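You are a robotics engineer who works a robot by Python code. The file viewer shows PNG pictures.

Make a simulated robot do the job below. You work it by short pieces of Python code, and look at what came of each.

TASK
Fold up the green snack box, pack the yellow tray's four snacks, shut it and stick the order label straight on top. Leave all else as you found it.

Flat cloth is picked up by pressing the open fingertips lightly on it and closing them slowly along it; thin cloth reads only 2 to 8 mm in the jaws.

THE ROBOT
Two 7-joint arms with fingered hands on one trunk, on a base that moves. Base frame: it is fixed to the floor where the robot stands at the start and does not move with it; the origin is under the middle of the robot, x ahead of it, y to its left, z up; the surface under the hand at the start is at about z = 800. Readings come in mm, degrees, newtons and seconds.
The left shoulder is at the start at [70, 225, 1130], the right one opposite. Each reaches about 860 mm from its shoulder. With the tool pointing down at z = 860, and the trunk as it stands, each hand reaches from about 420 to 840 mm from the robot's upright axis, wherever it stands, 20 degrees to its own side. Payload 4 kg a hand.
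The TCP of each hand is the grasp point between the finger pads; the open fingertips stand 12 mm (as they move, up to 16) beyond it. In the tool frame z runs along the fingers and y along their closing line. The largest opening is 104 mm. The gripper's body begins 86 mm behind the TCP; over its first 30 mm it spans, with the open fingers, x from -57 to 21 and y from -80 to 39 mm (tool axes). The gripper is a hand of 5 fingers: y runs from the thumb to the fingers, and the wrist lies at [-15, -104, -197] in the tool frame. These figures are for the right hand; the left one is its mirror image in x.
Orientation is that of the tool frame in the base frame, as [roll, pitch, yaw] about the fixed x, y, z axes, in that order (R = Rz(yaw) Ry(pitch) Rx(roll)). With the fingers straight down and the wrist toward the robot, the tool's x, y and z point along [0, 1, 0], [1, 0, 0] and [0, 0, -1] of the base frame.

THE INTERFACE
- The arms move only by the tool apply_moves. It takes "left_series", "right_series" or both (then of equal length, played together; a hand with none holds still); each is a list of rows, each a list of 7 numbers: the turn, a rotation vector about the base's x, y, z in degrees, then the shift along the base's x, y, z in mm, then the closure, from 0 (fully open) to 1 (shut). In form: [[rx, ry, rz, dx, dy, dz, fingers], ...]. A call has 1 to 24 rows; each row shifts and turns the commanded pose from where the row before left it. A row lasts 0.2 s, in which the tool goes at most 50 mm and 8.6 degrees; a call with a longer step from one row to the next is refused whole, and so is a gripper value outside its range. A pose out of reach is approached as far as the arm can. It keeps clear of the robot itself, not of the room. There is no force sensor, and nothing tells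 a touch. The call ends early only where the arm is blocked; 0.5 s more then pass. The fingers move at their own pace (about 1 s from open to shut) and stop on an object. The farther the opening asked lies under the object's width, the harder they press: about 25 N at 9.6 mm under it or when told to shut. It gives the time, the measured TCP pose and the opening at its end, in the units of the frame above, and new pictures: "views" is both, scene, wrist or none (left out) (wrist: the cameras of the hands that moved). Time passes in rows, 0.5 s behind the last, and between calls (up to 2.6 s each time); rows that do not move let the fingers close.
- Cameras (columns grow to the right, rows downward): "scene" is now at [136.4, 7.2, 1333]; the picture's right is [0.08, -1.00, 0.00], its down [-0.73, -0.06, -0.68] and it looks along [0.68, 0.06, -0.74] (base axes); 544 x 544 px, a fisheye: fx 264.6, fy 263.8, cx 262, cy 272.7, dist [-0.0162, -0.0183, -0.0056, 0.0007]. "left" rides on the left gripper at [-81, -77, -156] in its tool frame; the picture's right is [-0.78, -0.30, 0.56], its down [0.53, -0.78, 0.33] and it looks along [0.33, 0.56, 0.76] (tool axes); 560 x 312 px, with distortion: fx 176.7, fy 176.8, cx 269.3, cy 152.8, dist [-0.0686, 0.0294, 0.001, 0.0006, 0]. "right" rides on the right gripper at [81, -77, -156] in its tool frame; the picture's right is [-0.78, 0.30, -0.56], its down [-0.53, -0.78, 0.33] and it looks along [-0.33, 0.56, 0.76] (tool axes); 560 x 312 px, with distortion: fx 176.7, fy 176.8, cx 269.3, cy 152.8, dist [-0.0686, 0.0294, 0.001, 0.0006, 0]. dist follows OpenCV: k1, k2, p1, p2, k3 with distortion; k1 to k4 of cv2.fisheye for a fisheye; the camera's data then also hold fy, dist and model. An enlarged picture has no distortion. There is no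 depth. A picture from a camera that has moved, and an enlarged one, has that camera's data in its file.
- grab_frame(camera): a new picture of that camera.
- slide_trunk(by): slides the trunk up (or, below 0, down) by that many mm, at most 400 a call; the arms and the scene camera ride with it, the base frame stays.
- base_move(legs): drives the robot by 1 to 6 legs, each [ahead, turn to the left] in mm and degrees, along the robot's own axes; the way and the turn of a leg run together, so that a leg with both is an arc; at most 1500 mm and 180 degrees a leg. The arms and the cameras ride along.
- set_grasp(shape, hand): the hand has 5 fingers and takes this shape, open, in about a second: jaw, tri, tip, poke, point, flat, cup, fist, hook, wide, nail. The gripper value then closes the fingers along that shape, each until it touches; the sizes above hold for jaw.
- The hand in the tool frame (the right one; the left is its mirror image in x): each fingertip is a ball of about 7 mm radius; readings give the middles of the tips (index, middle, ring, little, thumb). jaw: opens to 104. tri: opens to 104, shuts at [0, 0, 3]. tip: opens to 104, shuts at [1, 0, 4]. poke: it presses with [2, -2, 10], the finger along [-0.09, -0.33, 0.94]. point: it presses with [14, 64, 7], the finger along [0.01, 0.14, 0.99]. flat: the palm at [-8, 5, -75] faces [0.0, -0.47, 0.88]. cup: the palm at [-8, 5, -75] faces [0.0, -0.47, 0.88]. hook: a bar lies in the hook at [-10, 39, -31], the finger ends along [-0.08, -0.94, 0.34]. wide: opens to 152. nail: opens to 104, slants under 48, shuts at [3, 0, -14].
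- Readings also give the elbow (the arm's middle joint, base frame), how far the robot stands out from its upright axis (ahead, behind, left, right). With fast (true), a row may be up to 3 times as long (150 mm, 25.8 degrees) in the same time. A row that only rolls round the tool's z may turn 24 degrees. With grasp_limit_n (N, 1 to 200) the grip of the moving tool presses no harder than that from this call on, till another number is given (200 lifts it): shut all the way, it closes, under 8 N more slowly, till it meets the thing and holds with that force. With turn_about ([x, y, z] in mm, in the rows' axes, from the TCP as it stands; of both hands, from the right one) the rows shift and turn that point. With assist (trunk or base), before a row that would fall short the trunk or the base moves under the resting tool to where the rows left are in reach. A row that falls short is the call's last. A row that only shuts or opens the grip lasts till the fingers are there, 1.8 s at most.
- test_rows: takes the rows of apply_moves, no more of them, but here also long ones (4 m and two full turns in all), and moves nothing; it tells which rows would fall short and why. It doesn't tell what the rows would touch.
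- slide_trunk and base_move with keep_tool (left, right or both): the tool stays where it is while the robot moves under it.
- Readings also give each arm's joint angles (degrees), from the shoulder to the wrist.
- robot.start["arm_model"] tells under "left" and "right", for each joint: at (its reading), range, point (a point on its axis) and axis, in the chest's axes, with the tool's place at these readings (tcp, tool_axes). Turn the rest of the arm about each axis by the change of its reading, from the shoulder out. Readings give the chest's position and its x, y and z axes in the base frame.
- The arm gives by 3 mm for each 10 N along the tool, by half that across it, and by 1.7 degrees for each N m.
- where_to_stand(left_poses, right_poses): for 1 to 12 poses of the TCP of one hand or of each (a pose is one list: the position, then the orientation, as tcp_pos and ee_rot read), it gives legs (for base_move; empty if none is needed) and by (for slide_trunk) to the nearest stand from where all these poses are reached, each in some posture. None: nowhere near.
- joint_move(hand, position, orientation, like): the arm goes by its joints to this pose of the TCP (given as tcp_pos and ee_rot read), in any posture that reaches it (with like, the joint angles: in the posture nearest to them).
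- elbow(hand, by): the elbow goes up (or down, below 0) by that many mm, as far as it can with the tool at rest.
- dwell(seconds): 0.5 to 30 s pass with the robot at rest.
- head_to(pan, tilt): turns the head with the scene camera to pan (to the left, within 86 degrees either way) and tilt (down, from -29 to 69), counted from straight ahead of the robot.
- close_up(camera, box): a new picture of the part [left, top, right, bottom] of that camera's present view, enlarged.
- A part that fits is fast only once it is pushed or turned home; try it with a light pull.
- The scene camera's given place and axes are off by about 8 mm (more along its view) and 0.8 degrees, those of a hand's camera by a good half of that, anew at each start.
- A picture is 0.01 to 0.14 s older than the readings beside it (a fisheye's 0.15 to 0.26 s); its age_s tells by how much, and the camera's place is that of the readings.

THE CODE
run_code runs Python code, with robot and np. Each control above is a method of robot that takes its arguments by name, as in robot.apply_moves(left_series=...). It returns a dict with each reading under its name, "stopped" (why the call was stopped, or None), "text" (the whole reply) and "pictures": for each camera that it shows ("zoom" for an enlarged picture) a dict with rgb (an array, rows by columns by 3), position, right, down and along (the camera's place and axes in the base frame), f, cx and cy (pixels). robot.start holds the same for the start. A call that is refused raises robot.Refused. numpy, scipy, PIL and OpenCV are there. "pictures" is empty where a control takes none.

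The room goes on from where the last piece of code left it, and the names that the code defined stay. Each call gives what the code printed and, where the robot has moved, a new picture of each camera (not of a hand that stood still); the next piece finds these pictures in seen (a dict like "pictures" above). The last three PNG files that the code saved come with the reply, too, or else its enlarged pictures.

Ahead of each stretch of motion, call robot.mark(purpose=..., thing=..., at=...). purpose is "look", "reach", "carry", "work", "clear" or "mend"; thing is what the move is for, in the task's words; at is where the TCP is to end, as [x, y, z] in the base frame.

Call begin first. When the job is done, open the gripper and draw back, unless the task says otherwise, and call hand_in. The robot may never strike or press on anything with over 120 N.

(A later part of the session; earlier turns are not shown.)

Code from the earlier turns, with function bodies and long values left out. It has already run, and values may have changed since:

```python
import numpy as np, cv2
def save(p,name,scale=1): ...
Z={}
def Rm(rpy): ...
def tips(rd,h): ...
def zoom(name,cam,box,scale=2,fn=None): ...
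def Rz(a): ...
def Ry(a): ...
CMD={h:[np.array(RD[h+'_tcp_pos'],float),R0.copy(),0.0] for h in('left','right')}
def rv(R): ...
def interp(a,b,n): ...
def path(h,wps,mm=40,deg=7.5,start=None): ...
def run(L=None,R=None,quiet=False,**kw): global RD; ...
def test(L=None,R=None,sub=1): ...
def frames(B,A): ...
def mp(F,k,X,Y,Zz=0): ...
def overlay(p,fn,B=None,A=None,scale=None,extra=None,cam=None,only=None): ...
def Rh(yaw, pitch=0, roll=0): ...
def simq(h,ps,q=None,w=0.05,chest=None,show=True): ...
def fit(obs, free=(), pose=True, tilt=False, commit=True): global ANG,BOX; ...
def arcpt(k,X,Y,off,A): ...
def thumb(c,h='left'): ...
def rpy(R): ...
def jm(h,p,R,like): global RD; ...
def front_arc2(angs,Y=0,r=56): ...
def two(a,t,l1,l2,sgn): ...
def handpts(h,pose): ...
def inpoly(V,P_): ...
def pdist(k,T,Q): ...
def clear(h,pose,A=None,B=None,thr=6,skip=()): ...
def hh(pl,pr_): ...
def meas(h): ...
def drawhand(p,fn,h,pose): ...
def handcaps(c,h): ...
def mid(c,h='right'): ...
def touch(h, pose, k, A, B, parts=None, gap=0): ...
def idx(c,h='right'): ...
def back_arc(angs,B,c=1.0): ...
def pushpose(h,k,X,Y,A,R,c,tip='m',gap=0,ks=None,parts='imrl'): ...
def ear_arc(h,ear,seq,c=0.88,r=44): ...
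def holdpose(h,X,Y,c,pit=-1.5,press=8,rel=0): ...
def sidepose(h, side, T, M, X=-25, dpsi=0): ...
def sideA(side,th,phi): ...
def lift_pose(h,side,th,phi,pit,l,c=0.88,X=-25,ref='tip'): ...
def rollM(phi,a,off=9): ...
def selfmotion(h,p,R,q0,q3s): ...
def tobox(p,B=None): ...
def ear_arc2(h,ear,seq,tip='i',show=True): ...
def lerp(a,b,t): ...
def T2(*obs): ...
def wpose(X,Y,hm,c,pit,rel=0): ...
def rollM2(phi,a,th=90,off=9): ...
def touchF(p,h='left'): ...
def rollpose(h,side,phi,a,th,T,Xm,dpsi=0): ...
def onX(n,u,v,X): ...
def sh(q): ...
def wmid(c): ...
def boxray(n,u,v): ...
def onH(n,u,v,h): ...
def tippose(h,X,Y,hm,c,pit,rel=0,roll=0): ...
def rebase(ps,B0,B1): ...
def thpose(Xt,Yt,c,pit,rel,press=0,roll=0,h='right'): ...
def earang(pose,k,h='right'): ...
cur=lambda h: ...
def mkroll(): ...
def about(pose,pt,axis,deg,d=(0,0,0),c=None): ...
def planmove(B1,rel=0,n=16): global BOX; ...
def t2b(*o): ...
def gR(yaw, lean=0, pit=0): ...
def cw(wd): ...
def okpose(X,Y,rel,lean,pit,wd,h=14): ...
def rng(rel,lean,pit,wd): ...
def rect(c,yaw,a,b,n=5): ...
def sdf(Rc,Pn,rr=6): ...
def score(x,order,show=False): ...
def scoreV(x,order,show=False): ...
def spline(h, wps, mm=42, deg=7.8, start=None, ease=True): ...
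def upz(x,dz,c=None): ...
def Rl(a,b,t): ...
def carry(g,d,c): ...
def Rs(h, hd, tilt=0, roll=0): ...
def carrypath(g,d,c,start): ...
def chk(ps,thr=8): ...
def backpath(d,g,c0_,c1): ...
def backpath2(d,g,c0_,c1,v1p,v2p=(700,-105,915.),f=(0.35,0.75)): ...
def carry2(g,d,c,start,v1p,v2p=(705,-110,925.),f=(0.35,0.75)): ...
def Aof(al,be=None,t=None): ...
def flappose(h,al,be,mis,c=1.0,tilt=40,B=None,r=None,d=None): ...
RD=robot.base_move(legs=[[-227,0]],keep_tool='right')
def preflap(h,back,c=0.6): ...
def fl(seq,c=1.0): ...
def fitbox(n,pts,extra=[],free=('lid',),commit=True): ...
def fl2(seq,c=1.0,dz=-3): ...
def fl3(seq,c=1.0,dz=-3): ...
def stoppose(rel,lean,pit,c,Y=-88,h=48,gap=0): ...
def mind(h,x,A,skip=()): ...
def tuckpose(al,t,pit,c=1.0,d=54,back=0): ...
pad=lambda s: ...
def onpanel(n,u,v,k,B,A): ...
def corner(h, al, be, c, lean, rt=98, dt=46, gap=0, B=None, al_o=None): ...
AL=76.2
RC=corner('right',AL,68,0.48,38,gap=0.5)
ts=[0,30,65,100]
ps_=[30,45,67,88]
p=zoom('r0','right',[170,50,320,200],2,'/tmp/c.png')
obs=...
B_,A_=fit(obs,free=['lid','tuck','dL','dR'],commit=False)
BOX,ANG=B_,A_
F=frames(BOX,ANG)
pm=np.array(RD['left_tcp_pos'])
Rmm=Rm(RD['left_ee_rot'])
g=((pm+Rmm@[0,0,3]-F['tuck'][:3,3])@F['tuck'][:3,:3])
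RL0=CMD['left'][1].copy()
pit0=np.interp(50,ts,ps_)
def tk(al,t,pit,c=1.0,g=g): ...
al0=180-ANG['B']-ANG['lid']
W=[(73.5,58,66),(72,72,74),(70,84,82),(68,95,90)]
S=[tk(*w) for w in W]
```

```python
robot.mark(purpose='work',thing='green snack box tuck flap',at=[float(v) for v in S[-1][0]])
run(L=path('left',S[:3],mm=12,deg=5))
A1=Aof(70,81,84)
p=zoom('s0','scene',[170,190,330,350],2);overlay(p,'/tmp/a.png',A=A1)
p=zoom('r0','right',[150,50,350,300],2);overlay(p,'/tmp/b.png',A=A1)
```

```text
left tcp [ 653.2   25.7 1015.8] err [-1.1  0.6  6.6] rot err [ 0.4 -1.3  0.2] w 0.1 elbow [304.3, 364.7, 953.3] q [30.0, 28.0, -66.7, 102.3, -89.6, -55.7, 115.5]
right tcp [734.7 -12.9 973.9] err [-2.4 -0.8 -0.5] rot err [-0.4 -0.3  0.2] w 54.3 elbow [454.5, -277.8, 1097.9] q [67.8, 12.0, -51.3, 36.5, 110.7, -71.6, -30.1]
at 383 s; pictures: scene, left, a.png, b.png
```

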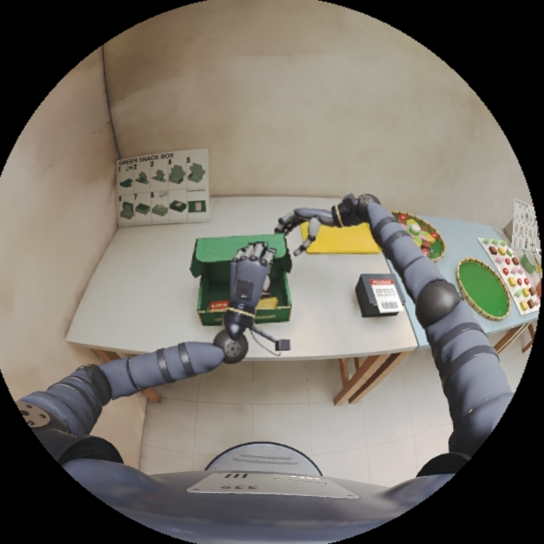

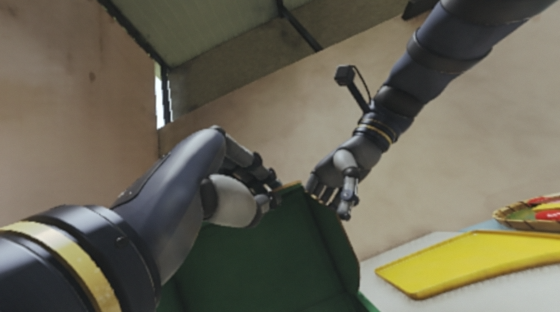

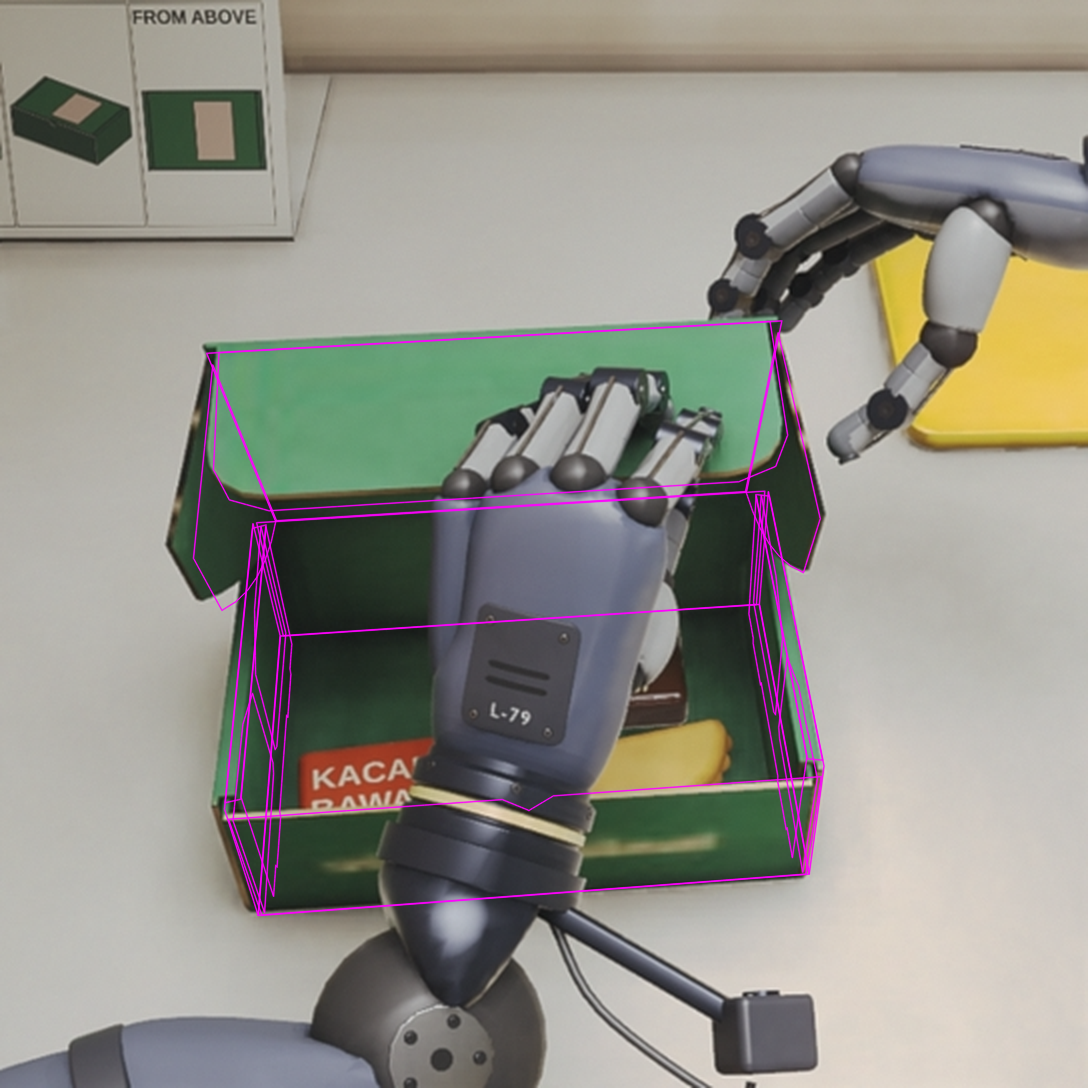

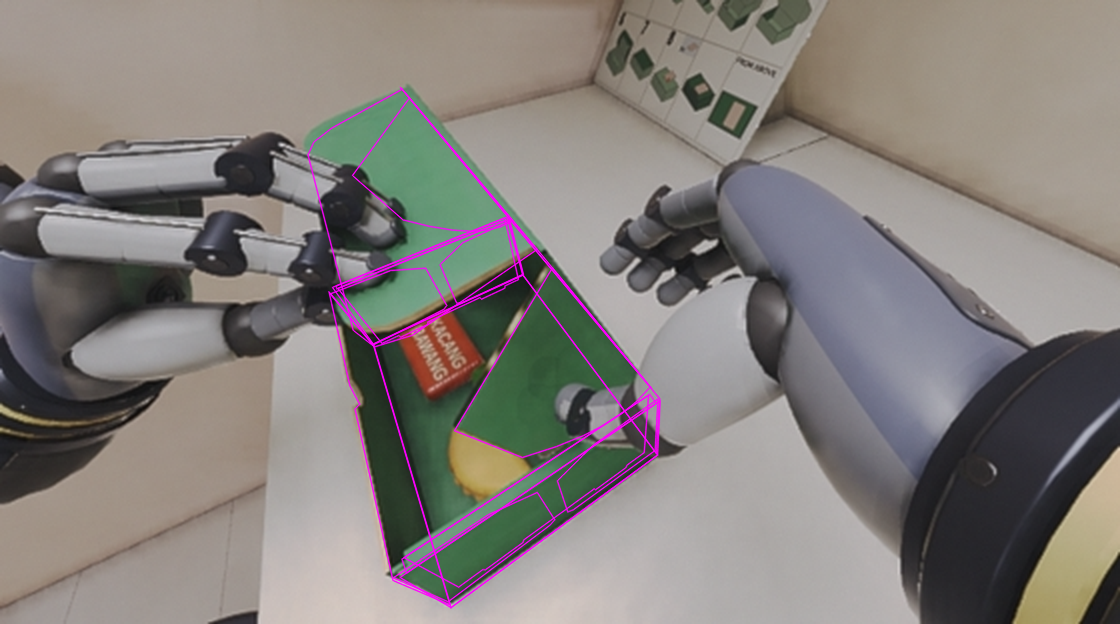

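```python
obs=[('s0',803,875,'base',-78,-116),('s0',256,910,'base',-78,116),('s0',812,782,'F',-154.3,-116),('s0',224,818,'F',-154.3,116),('s0',167,544,'dL',272,176),('s0',200,600,'dL',219.4,176),('s0',806,572,'dR',219.4,-176),('s0',824,513,'dR',272,-176),
('s0',205,348,'lid',304.5,107.5),('s0',777,319,'lid',304.5,-107.5),('s0',255,497,'tuck',374.5,83),('s0',740,478,'tuck',374.5,-83),
('r0',405,87,'lid',304.5,107.5),('r0',543,251,'lid',304.5,-107.5),('r0',454,429,'dR',272,-176),('r0',389,574,'F',-154.3,-116),('r0',358,403,'F',-145,0)]
ANG.update(tuck=80,lid=20,dR=81)
fit(obs,free=['lid','tuck','dL','dR'])
p=zoom('s1','scene',[180,240,240,300],1);overlay(p,'/tmp/a.png');save(p,'/tmp/c.png',1)
p=zoom('l0','left',[120,150,420,312],2);overlay(p,'/tmp/b.png')
F=frames(BOX,ANG)
for t in tips(RD,'left'): print(((t-F['tuck'][:3,3])@F['tuck'][:3,:3]).round(1))
```

```text
box [670.1  96.5 803. ] [8.7] {'lid': np.float64(19.9), 'tuck': np.float64(82.3), 'dL': np.float64(74.4), 'dR': np.float64(78.8)} res [1.4 0.7 1.8 1.2 1.2 0.8 0.6 0.9 0.9 0.8 2.7 2.7 2.2 0.5 0.5 1.8 1.9]
[360.7 -76.1  -8. ]
[352.1 -58.5  -8.1]
[349.8 -43.7  -7.1]
[355.3 -24.5  -8.1]
[362.1 -68.4   4.2]
at 383 s; pictures: a.png, c.png, b.png
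```

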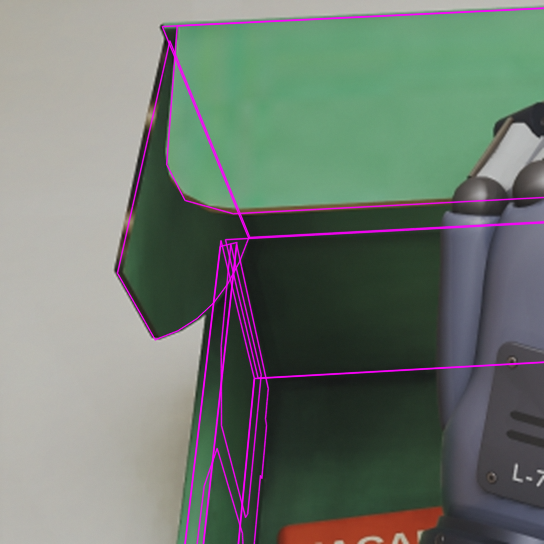

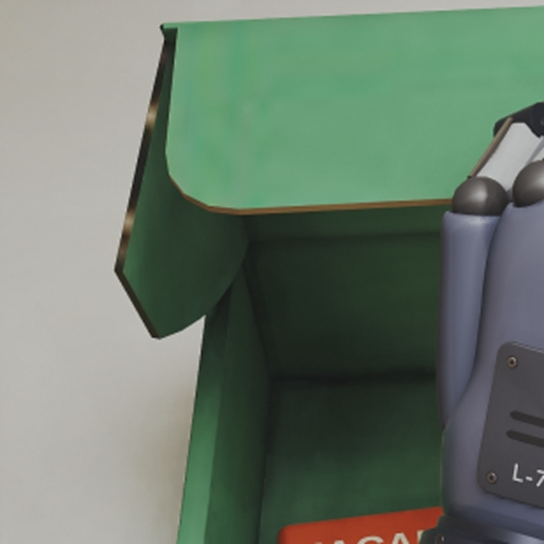

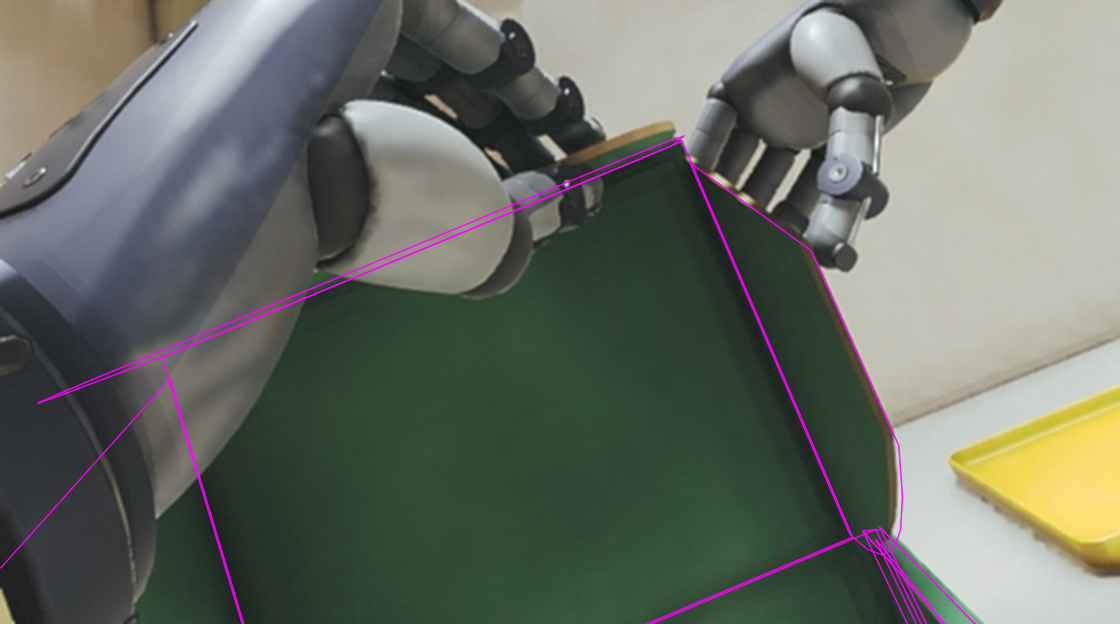

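```python
def lpush(al,t,pit,c,d=52,lam=-10,Ym=-55,gap=0,B=None):
    # left fingertips on the tuck's outer face; middle tip at (d,Ym)
    B=B or BOX;F=frames(B,Aof(al,88,t))['tuck'];R=Rh(B[1],pit)@Ry(lam)
    N,Q,r=handpts('left',[np.zeros(3),R,c]);m=np.array([n in('i3','m3','r3') for n in N]);Qt=Q@F[:3,:3]
    tm=(R@np.array([11,7+52*(1-c),3.8]))@F[:3,:3]
    loc=np.array([304.5+d-tm[0],Ym-tm[1],-1.8-gap-(Qt[m,2]+r[m]).max()])
    return [F[:3,3]+F[:3,:3]@loc,R,c]
def rpress(al,lean,c=0.3,be=64,rt=95,gap=0): return corner('right',al,be,c,lean,rt=rt,gap=gap)
def show(plan):
    Ls=[];Rs_=[]
    for al,t,pit,c,d,lam,lean in plan:
        l=lpush(al,t,pit,c,d,lam);r=rpress(al,lean);Ls.append(l);Rs_.append(r);A=Aof(al,88,t)
        F=frames(BOX,A)['lid'];ti=((r[0]+r[1]@[6,7+52*0.7,3.5])-F[:3,3])@F[:3,:3]-[156,0,0]
        print(al,'L',tobox(l[0]).round(),'th',tobox(l[0]+l[1]@thumb(c,'left')).round(),'Ridx',ti.round(),hh(l,r),'\n   L:',clear('left',l,A,thr=8),'\n   R:',clear('right',r,A,thr=8))
    simq('left',Ls);simq('right',Rs_)
    return Ls,Rs_
plan=[(63,90,82,0.75,48,-20,34),(57,100,72,0.55,50,-16,30),(49,105,58,0.5,51,-12,26),(40,106,52,0.5,51,-8,22),(31,106,55,0.5,49,-6,18),(24,106,60,0.5,44,-6,14),(19,103,62,0.5,36,-6,12)]
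Ls,Rs_=show(plan)
```

```text
63 L [-46. -64. 178.] th [-46. -65. 158.] Ridx [ 99. -63. -10.] m3-i3 68 
   L: tuck:r3(out)0,m3(out)1,l3(out)3,i3(out)4 
   R: lid:i3(out)1
57 L [-61. -65. 148.] th [-68. -65. 119.] Ridx [ 99. -63. -10.] m3-i3 64 
   L: tuck:r3(out)0,m3(out)1,i3(out)5,l3(out)6 
   R: lid:i3(out)1,m3(out)7
49 L [-77. -65. 128.] th [-93. -65.  99.] Ridx [100. -63. -10.] m3-i3 62 
   L: tuck:m3(out)0,r3(out)0,i3(out)4 
   R: lid:i3(out)1,m3(out)7
40 L [-88. -65. 108.] th [-107.  -65.   81.] Ridx [100. -63.  -9.] m3-i3 61 
   L: tuck:m3(out)0,r3(out)1,i3(out)3 
   R: lid:i3(out)1,m3(out)6
31 L [-93. -66.  85.] th [-110.  -66.   57.] Ridx [100. -63.  -9.] m3-i3 59 
   L: tuck:m3(out)0,r3(out)2,i3(out)2 
   R: lid:i3(out)1,m3(out)5
24 L [-93. -66.  70.] th [-107.  -66.   40.] Ridx [100. -63. -10.] m3-i3 56 
   L: tuck:m3(out)0,r3(out)2,i3(out)2 
   R: lid:i3(out)1,m3(out)4
19 L [-94. -66.  65.] th [-108.  -66.   35.] Ridx [100. -63. -10.] m3-i3 54 
   L: tuck:m3(out)0,r3(out)2,i3(out)2 
   R: lid:i3(out)1,m3(out)3
0 [ 26.  26. -68. 100. -93. -61. 116.] 0.0 [286. 350. 938.]
1 [ 22.  24. -67. 104. -83. -63. 105.] 0.0 [268. 339. 924.]
2 [ 19.  21. -65. 110. -66. -67.  90.] 0.0 [258. 327. 916.]
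3 [ 18.  18. -65. 111. -61. -71.  83.] 0.0 [252. 311. 908.]
4 [ 17.  17. -67. 105. -68. -72.  89.] 0.0 [246. 306. 905.]
5 [ 17.  17. -70.  99. -76. -73.  96.] 0.0 [246. 305. 905.]
6 [ 17.  17. -71.  97. -79. -74.  99.] 0.0 [245. 304. 904.]
0 [ 71.   6. -52.  26. 111. -81. -51.] 0.1 [ 463. -243. 1113.]
1 [ 68.   8. -51.  32. 112. -80. -52.] 0.0 [ 456. -258. 1096.]
2 [ 64.  11. -50.  40. 112. -78. -55.] 0.0 [ 445. -276. 1076.]
3 [ 60.  14. -48.  46. 112. -76. -60.] 0.0 [ 434. -290. 1058.]
4 [ 57.  15. -47.  49. 112. -74. -66.] 0.0 [ 424. -297. 1043.]
5 [ 55.  15. -47.  49. 113. -75. -72.] 0.0 [ 420. -296. 1036.]
6 [ 54.  15. -46.  50. 113. -75. -76.] 0.0 [ 416. -298. 1030.]
at 383 s; pictures: none, as the robot has not moved
```

```python
r1=rpress(70.5,37,gap=0.5)
l1=tk(70,90,85)
Rseq=path('right',[r1],mm=10,deg=5);n=len(Rseq);print(n)
for x in Rseq: print(clear('right',x,thr=6))
Lseq=interp(CMD['left'],l1,n)
l2=lpush(66,92,83,0.8,48,-21,Ym=-56);l3=lpush(60,99,76,0.62,49,-18)
Lseq+=interp(l1,l2,2)+interp(l2,l3,3)
Rseq+=[rpress(a,np.interp(a,[57,70.5],[30,37])) for a in (68.3,66,64,62,60)]
print([np.linalg.norm(b[0]-a[0]).round() for a,b in zip(Lseq[:-1],Lseq[1:])])
robot.mark(purpose='work',thing='green snack box lid',at=[float(v) for v in Rseq[-1][0]])
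run(L=Lseq,R=Rseq)
A1=Aof(60,86,95)
p=zoom('s0','scene',[170,200,330,360],2);overlay(p,'/tmp/a.png',A=A1)
p=zoom('r0','right',[130,60,350,312],2);overlay(p,'/tmp/b.png',A=A1)
```

```text
4


lid:i3(out)5
lid:i3(out)1
[np.float64(1.0), np.float64(1.0), np.float64(1.0), np.float64(10.0), np.float64(10.0), np.float64(10.0), np.float64(10.0), np.float64(10.0)]
left tcp [ 651.7   27.9 1011. ] err [24.   2.9 49. ] rot err [  2.  -10.1  -6. ] w 0.1 elbow [307.3, 364.6, 952.4] q [30.4, 27.7, -68.0, 99.3, -94.8, -57.6, 119.8]
right tcp [724.7  -1.4 970.7] err [17.6 -0.7 11.9] rot err [-2.6  7.  -5.7] w 72.7 elbow [471.7, -200.4, 1148.8] q [77.5, -1.5, -49.6, 6.4, 108.9, -84.9, -51.9]
at 385 s; pictures: scene, right, left, a.png, b.png
```

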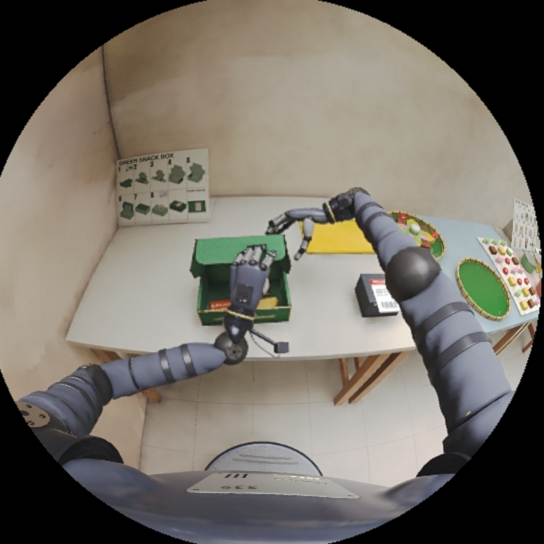

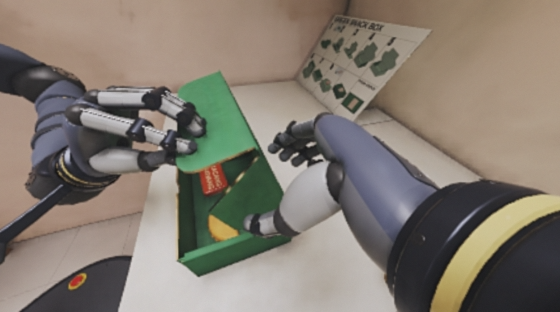

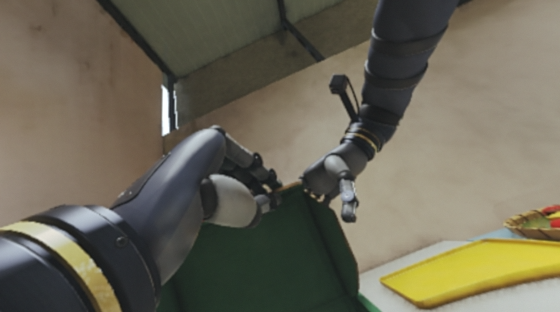

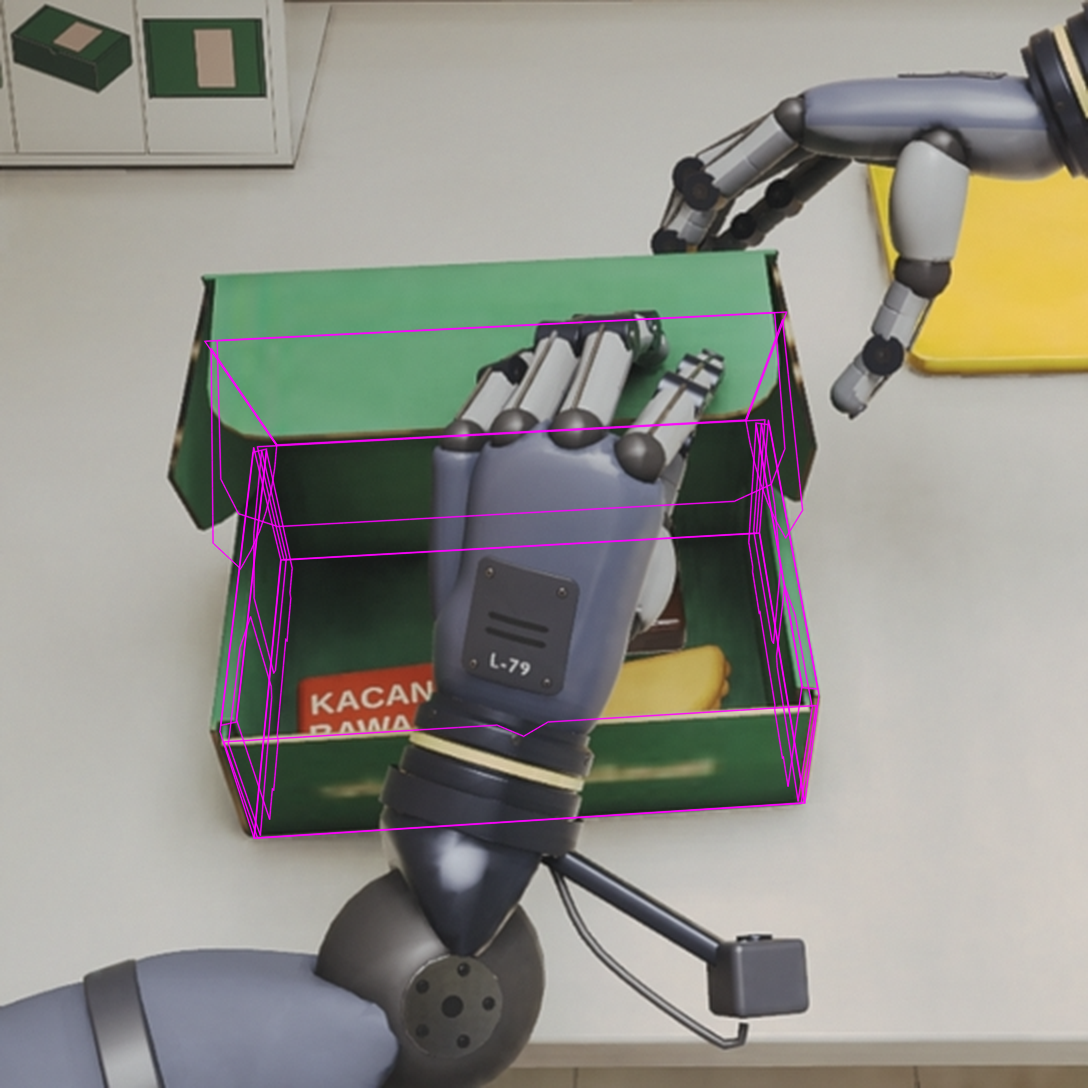

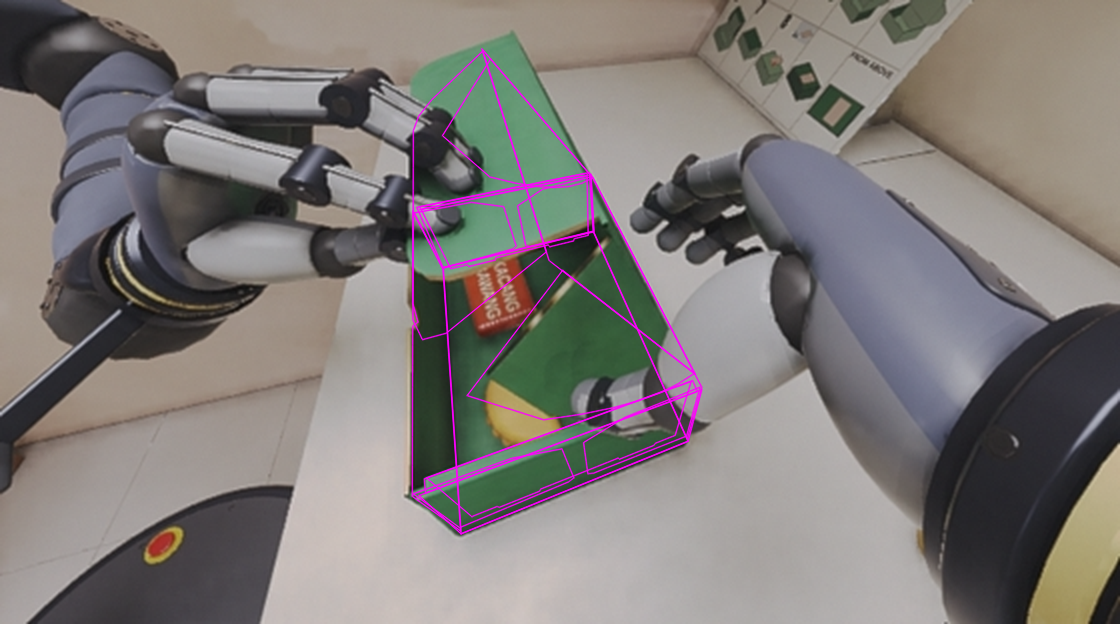

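```python
print(RD['text'][:900])
for i,x in enumerate(Lseq[:5]): print(i,x[0].round(1),(np.array(RD['left_tcp_pos'])-x[0]).round(1),rv(Rm(RD['left_ee_rot'])@x[1].T).round(1))
for i,x in enumerate(Rseq[:5]): print(i,x[0].round(1),(np.array(RD['right_tcp_pos'])-x[0]).round(1),rv(Rm(RD['right_ee_rot'])@x[1].T).round(1))
```

```text
t: 384.7
left_tcp_pos: [651.7, 27.9, 1011.0]
left_ee_rot: [93.9, 0.2, 74.8]
left_grip_width: 0.1
left_shape: jaw
left_fingertips: [[-7.4, 1.1, 2.2], [14.1, 4.6, 4.0], [27.3, 4.1, 0.4], [41.3, 1.9, -12.1], [-0.1, -11.2, 2.2]]
left_joint angles: [30.4, 27.7, -68.0, 99.3, -94.8, -57.6, 119.8]
left_elbow: [307.3, 364.6, 952.4]
right_tcp_pos: [724.7, -1.4, 970.7]
right_ee_rot: [165.7, -37.6, 159.1]
right_grip_width: 72.7
right_shape: jaw
right_fingertips: [[6.7, 43.1, 4.5], [-10.8, 43.3, 3.3], [-27.8, 44.1, 0.0], [-41.7, 43.7, -13.2], [0.4, -44.1, 2.6]]
right_joint angles: [77.5, -1.5, -49.6, 6.4, 108.9, -84.9, -51.9]
right_elbow: [471.7, -200.4, 1148.8]
right hand out of reach, approached as far as the arm can: row 4 (row 4: the arm is stretched; short by 4.0 mm and 4.0 degrees)
left joints allow a turn about the tool's z of: [290.0, -110.0]
right joints allow a turn about the tool's z of: [
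0 [ 654.4   25.6 1007.8] [-2.7  2.3  3.2] [ 0.5 -3.6  0. ]
1 [ 654.6   26.  1006.4] [-2.9  1.9  4.6] [ 0.4 -2.8  0.1]
2 [ 654.7   26.4 1005. ] [-3.   1.5  6. ] [ 0.4 -2.   0.1]
3 [ 654.8   26.9 1003.7] [-3.1  1.   7.3] [ 0.3 -1.3  0.1]
4 [648.4  26.7 995.7] [ 3.3  1.2 15.3] [ 1.  -2.2 -1.4]
0 [733.4  -8.7 972.8] [-8.7  7.3 -2.1] [-1.3 -2.7  8. ]
1 [729.8  -5.3 971.3] [-5.1  3.9 -0.6] [-0.6 -1.4  4. ]
2 [726.1  -2.  969.7] [-1.4  0.6  1. ] [ 0.  -0.   0.1]
3 [722.4   1.4 968.1] [ 2.3 -2.8  2.6] [ 0.7  1.3 -3.9]
4 [718.8   1.1 966.3] [ 5.9 -2.5  4.4] [ 0.1  2.5 -4.6]
at 385 s; pictures: none, as the robot has not moved
```

```python
CMD['left']=[Lseq[3][0].copy(),Lseq[3][1].copy(),1.0];CMD['right']=[Rseq[2][0].copy(),Rseq[2][1].copy(),0.3]
sh=np.array(RD['chest position'])+[70,-225,0]
def wd(x,h='right'): return np.linalg.norm(x[0]+x[1]@[-15 if h=='right' else 15,-104,-197]-sh)
print(wd(CMD['right']),wd(RC))
for al in (68,64,60,50,40):
    print(al,[(ln,round(wd(rpress(al,ln)))) for ln in (25,32,38,44,50)],[(ln,round(wd(rpress(al,ln,0.38)))) for ln in (25,32,38,44,50)])
```

```text
644.5355812557857 625.0281310076973
68 [(25, 677), (32, 657), (38, 639), (44, 621), (50, 602)] [(25, 667), (32, 646), (38, 629), (44, 610), (50, 592)]
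64 [(25, 665), (32, 644), (38, 625), (44, 606), (50, 587)] [(25, 655), (32, 634), (38, 615), (44, 596), (50, 577)]
60 [(25, 652), (32, 630), (38, 611), (44, 592), (50, 572)] [(25, 643), (32, 621), (38, 602), (44, 582), (50, 563)]
50 [(25, 623), (32, 599), (38, 579), (44, 559), (50, 539)] [(25, 616), (32, 592), (38, 572), (44, 551), (50, 532)]
40 [(25, 596), (32, 572), (38, 551), (44, 531), (50, 512)] [(25, 591), (32, 567), (38, 547), (44, 526), (50, 507)]
at 385 s; pictures: none, as the robot has not moved
```

```python
LEAN=lambda a: np.interp(a,[0,20,40,50,60,64,68],[8,13,22,28,35,39,43])
l1b=tk(67,90,86);l2=lpush(64,93,82,0.8,48,-21,Ym=-56);l3=lpush(59,101,75,0.6,49,-18)
Lseq=interp(CMD['left'],l1b,2)+interp(l1b,l2,2)+interp(l2,l3,3)
Rseq=interp(CMD['right'],rpress(67,LEAN(67)),2)+[rpress(a,LEAN(a)) for a in (65.5,64,62.3,60.6,59)]
print([round(wd(x)) for x in Rseq],[hh(a,b) for a,b in zip(Lseq,Rseq)])
r=test(L=Lseq,R=Rseq)
```

```text
[634, 623, 623, 622, 621, 621, 620] ['m3-i3 67', 'm3-i3 64', 'm3-i3 66', 'm3-i3 67', 'm3-i3 66', 'm3-i3 65', 'm3-i3 64']
every row is in reach
left fingertips at the last pose, as now bent (base frame): [[627.0, 18.0, 959.0], [632.0, 39.0, 961.0], [631.0, 54.0, 960.0], [621.0, 69.0, 960.0], [625.0, 25.0, 947.0]]
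right fingertips at the last pose, as now bent (base frame): [[712.0, 41.0, 970.0], [727.0, 38.0, 962.0], [743.0, 34.0, 958.0], [760.0, 25.0, 962.0], [686.0, -37.0, 942.0]]
at 385 s; pictures: scene
```

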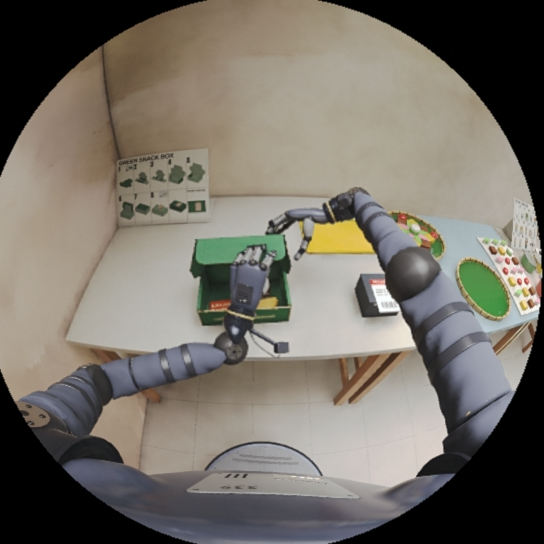

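```python
x=Rseq[-1];print((x[0]+x[1]@[6.7,43.1,4.5]).round(1));x=Lseq[-1];print((x[0]+x[1]@[-7.4,1.1,2.2]).round(1))
robot.mark(purpose='work',thing='green snack box lid',at=[float(v) for v in Rseq[-1][0]])
run(L=Lseq,R=Rseq)
print([l for l in RD['text'].split('\n') if 'reach' in l or 'short' in l])
A1=Aof(59,86,95)
p=zoom('s0','scene',[170,200,330,360],2);overlay(p,'/tmp/a.png',A=A1)
p=zoom('r0','right',[130,60,350,312],2);overlay(p,'/tmp/b.png',A=A1)
```

```text
[714.2  40.4 970.1]
[627.2  17.1 958.9]
left tcp [625.   26.4 959.7] err [-1.   1.7  1.9] rot err [ 0.1 -0.4  0. ] w 42.0 elbow [270.0, 345.5, 925.6] q [22.2, 24.5, -66.6, 102.5, -87.2, -61.2, 109.5]
right tcp [705.    1.  959.3] err [-0.8  1.9  1.4] rot err [ 0.1 -0.1 -0.5] w 74.2 elbow [451.4, -275.5, 1087.2] q [66.7, 11.4, -52.6, 40.0, 111.0, -76.0, -48.1]
[]
at 387 s; pictures: scene, right, left, a.png, b.png
```

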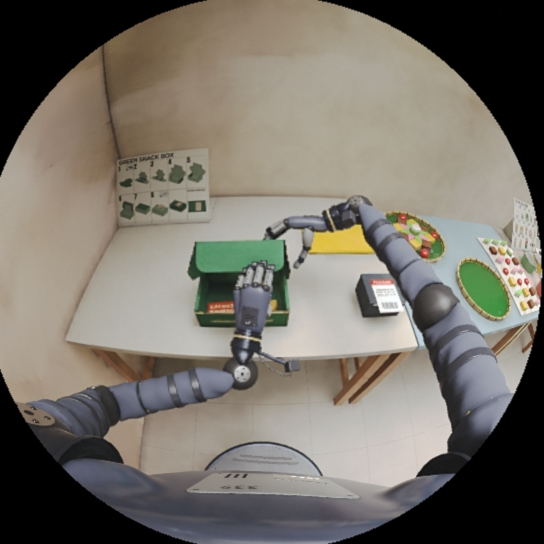

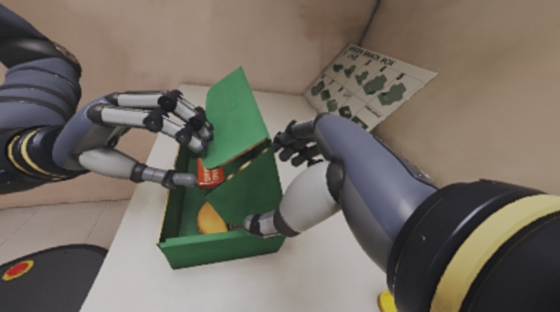

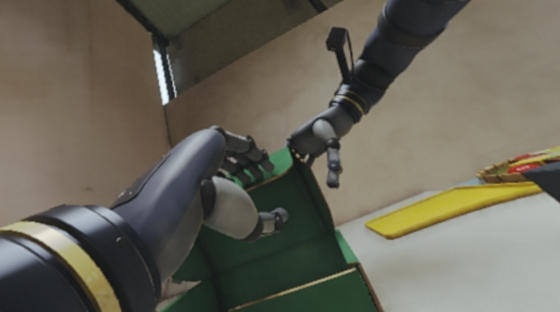

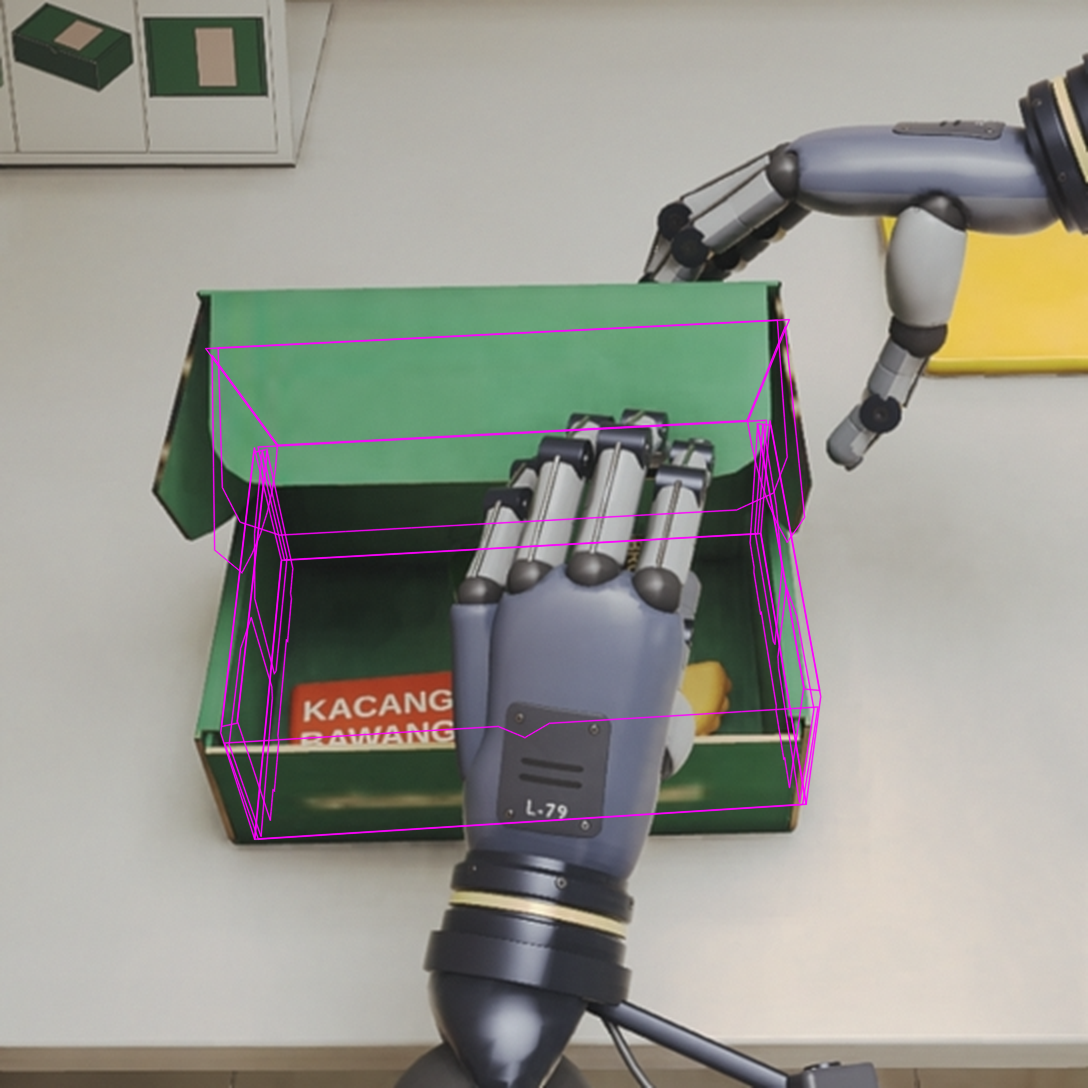

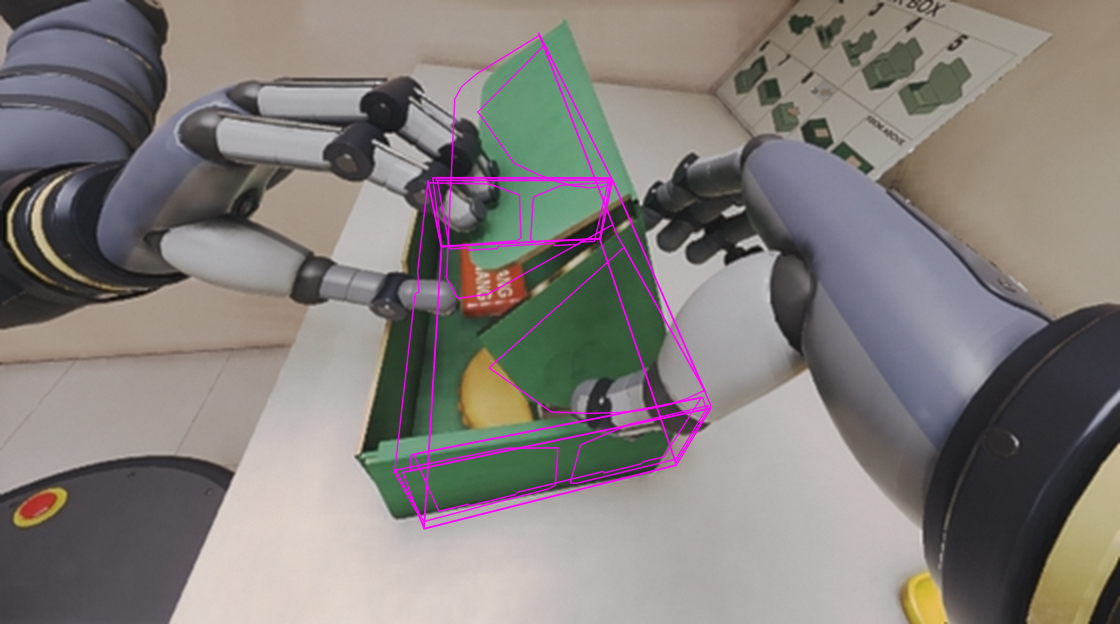

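```python
obs=[('s0',790,831,'base',-78,-116),('s0',240,842,'base',-78,116),('s0',799,738,'F',-154.3,-116),('s0',206,749,'F',-154.3,116),('s0',153,490,'dL',272,176),('s0',189,539,'dL',219.4,176),('s0',797,532,'dR',219.4,-176),('s0',811,483,'dR',272,-176),
('s0',199,294,'lid',304.5,107.5),('s0',780,283,'lid',304.5,-107.5),('s0',250,484,'tuck',374.5,83),('s0',722,479,'tuck',374.5,-83),
('r0',566,21,'lid',304.5,107.5),('r0',637,200,'lid',304.5,-107.5),('r0',478,334,'dR',272,-176),('r0',361,452,'F',-154.3,-116)]
ANG.update(tuck=100,lid=22,dR=81)
fit(obs,free=['lid','tuck','dL','dR'])
p=zoom('s1','scene',[180,245,240,305],2);overlay(p,'/tmp/a.png');save(p,'/tmp/c.png',2)
p=zoom('l0','left',[120,100,420,312],2);overlay(p,'/tmp/b.png')
F=frames(BOX,ANG)
for t in tips(RD,'left'): print(((t-F['tuck'][:3,3])@F['tuck'][:3,:3]).round(1))
for t in tips(RD,'right'): print(((t-F['lid'][:3,3])@F['lid'][:3,:3]).round(1))
```

```text
box [661.8  99.3 803. ] [5.6] {'lid': np.float64(22.6), 'tuck': np.float64(102.5), 'dL': np.float64(73.3), 'dR': np.float64(80.9)} res [1.7 0.9 0.8 1.8 1.  0.5 1.5 2.  0.5 0.9 4.5 2.6 1.5 1.  3.2 4.1]
[370.9 -76.2  -6. ]
[365.2 -59.7  -6.9]
[364.1 -42.4  -6.9]
[371.8 -23.1  -7.7]
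[413.  -71.   31.6]
[252.  -60.8  -6.4]
[240.  -67.4 -14.8]
[229.6 -73.1 -27.4]
[227.7 -83.6 -43.3]
[ 239.5 -137.6   38.4]
at 387 s; pictures: a.png, c.png, b.png
```

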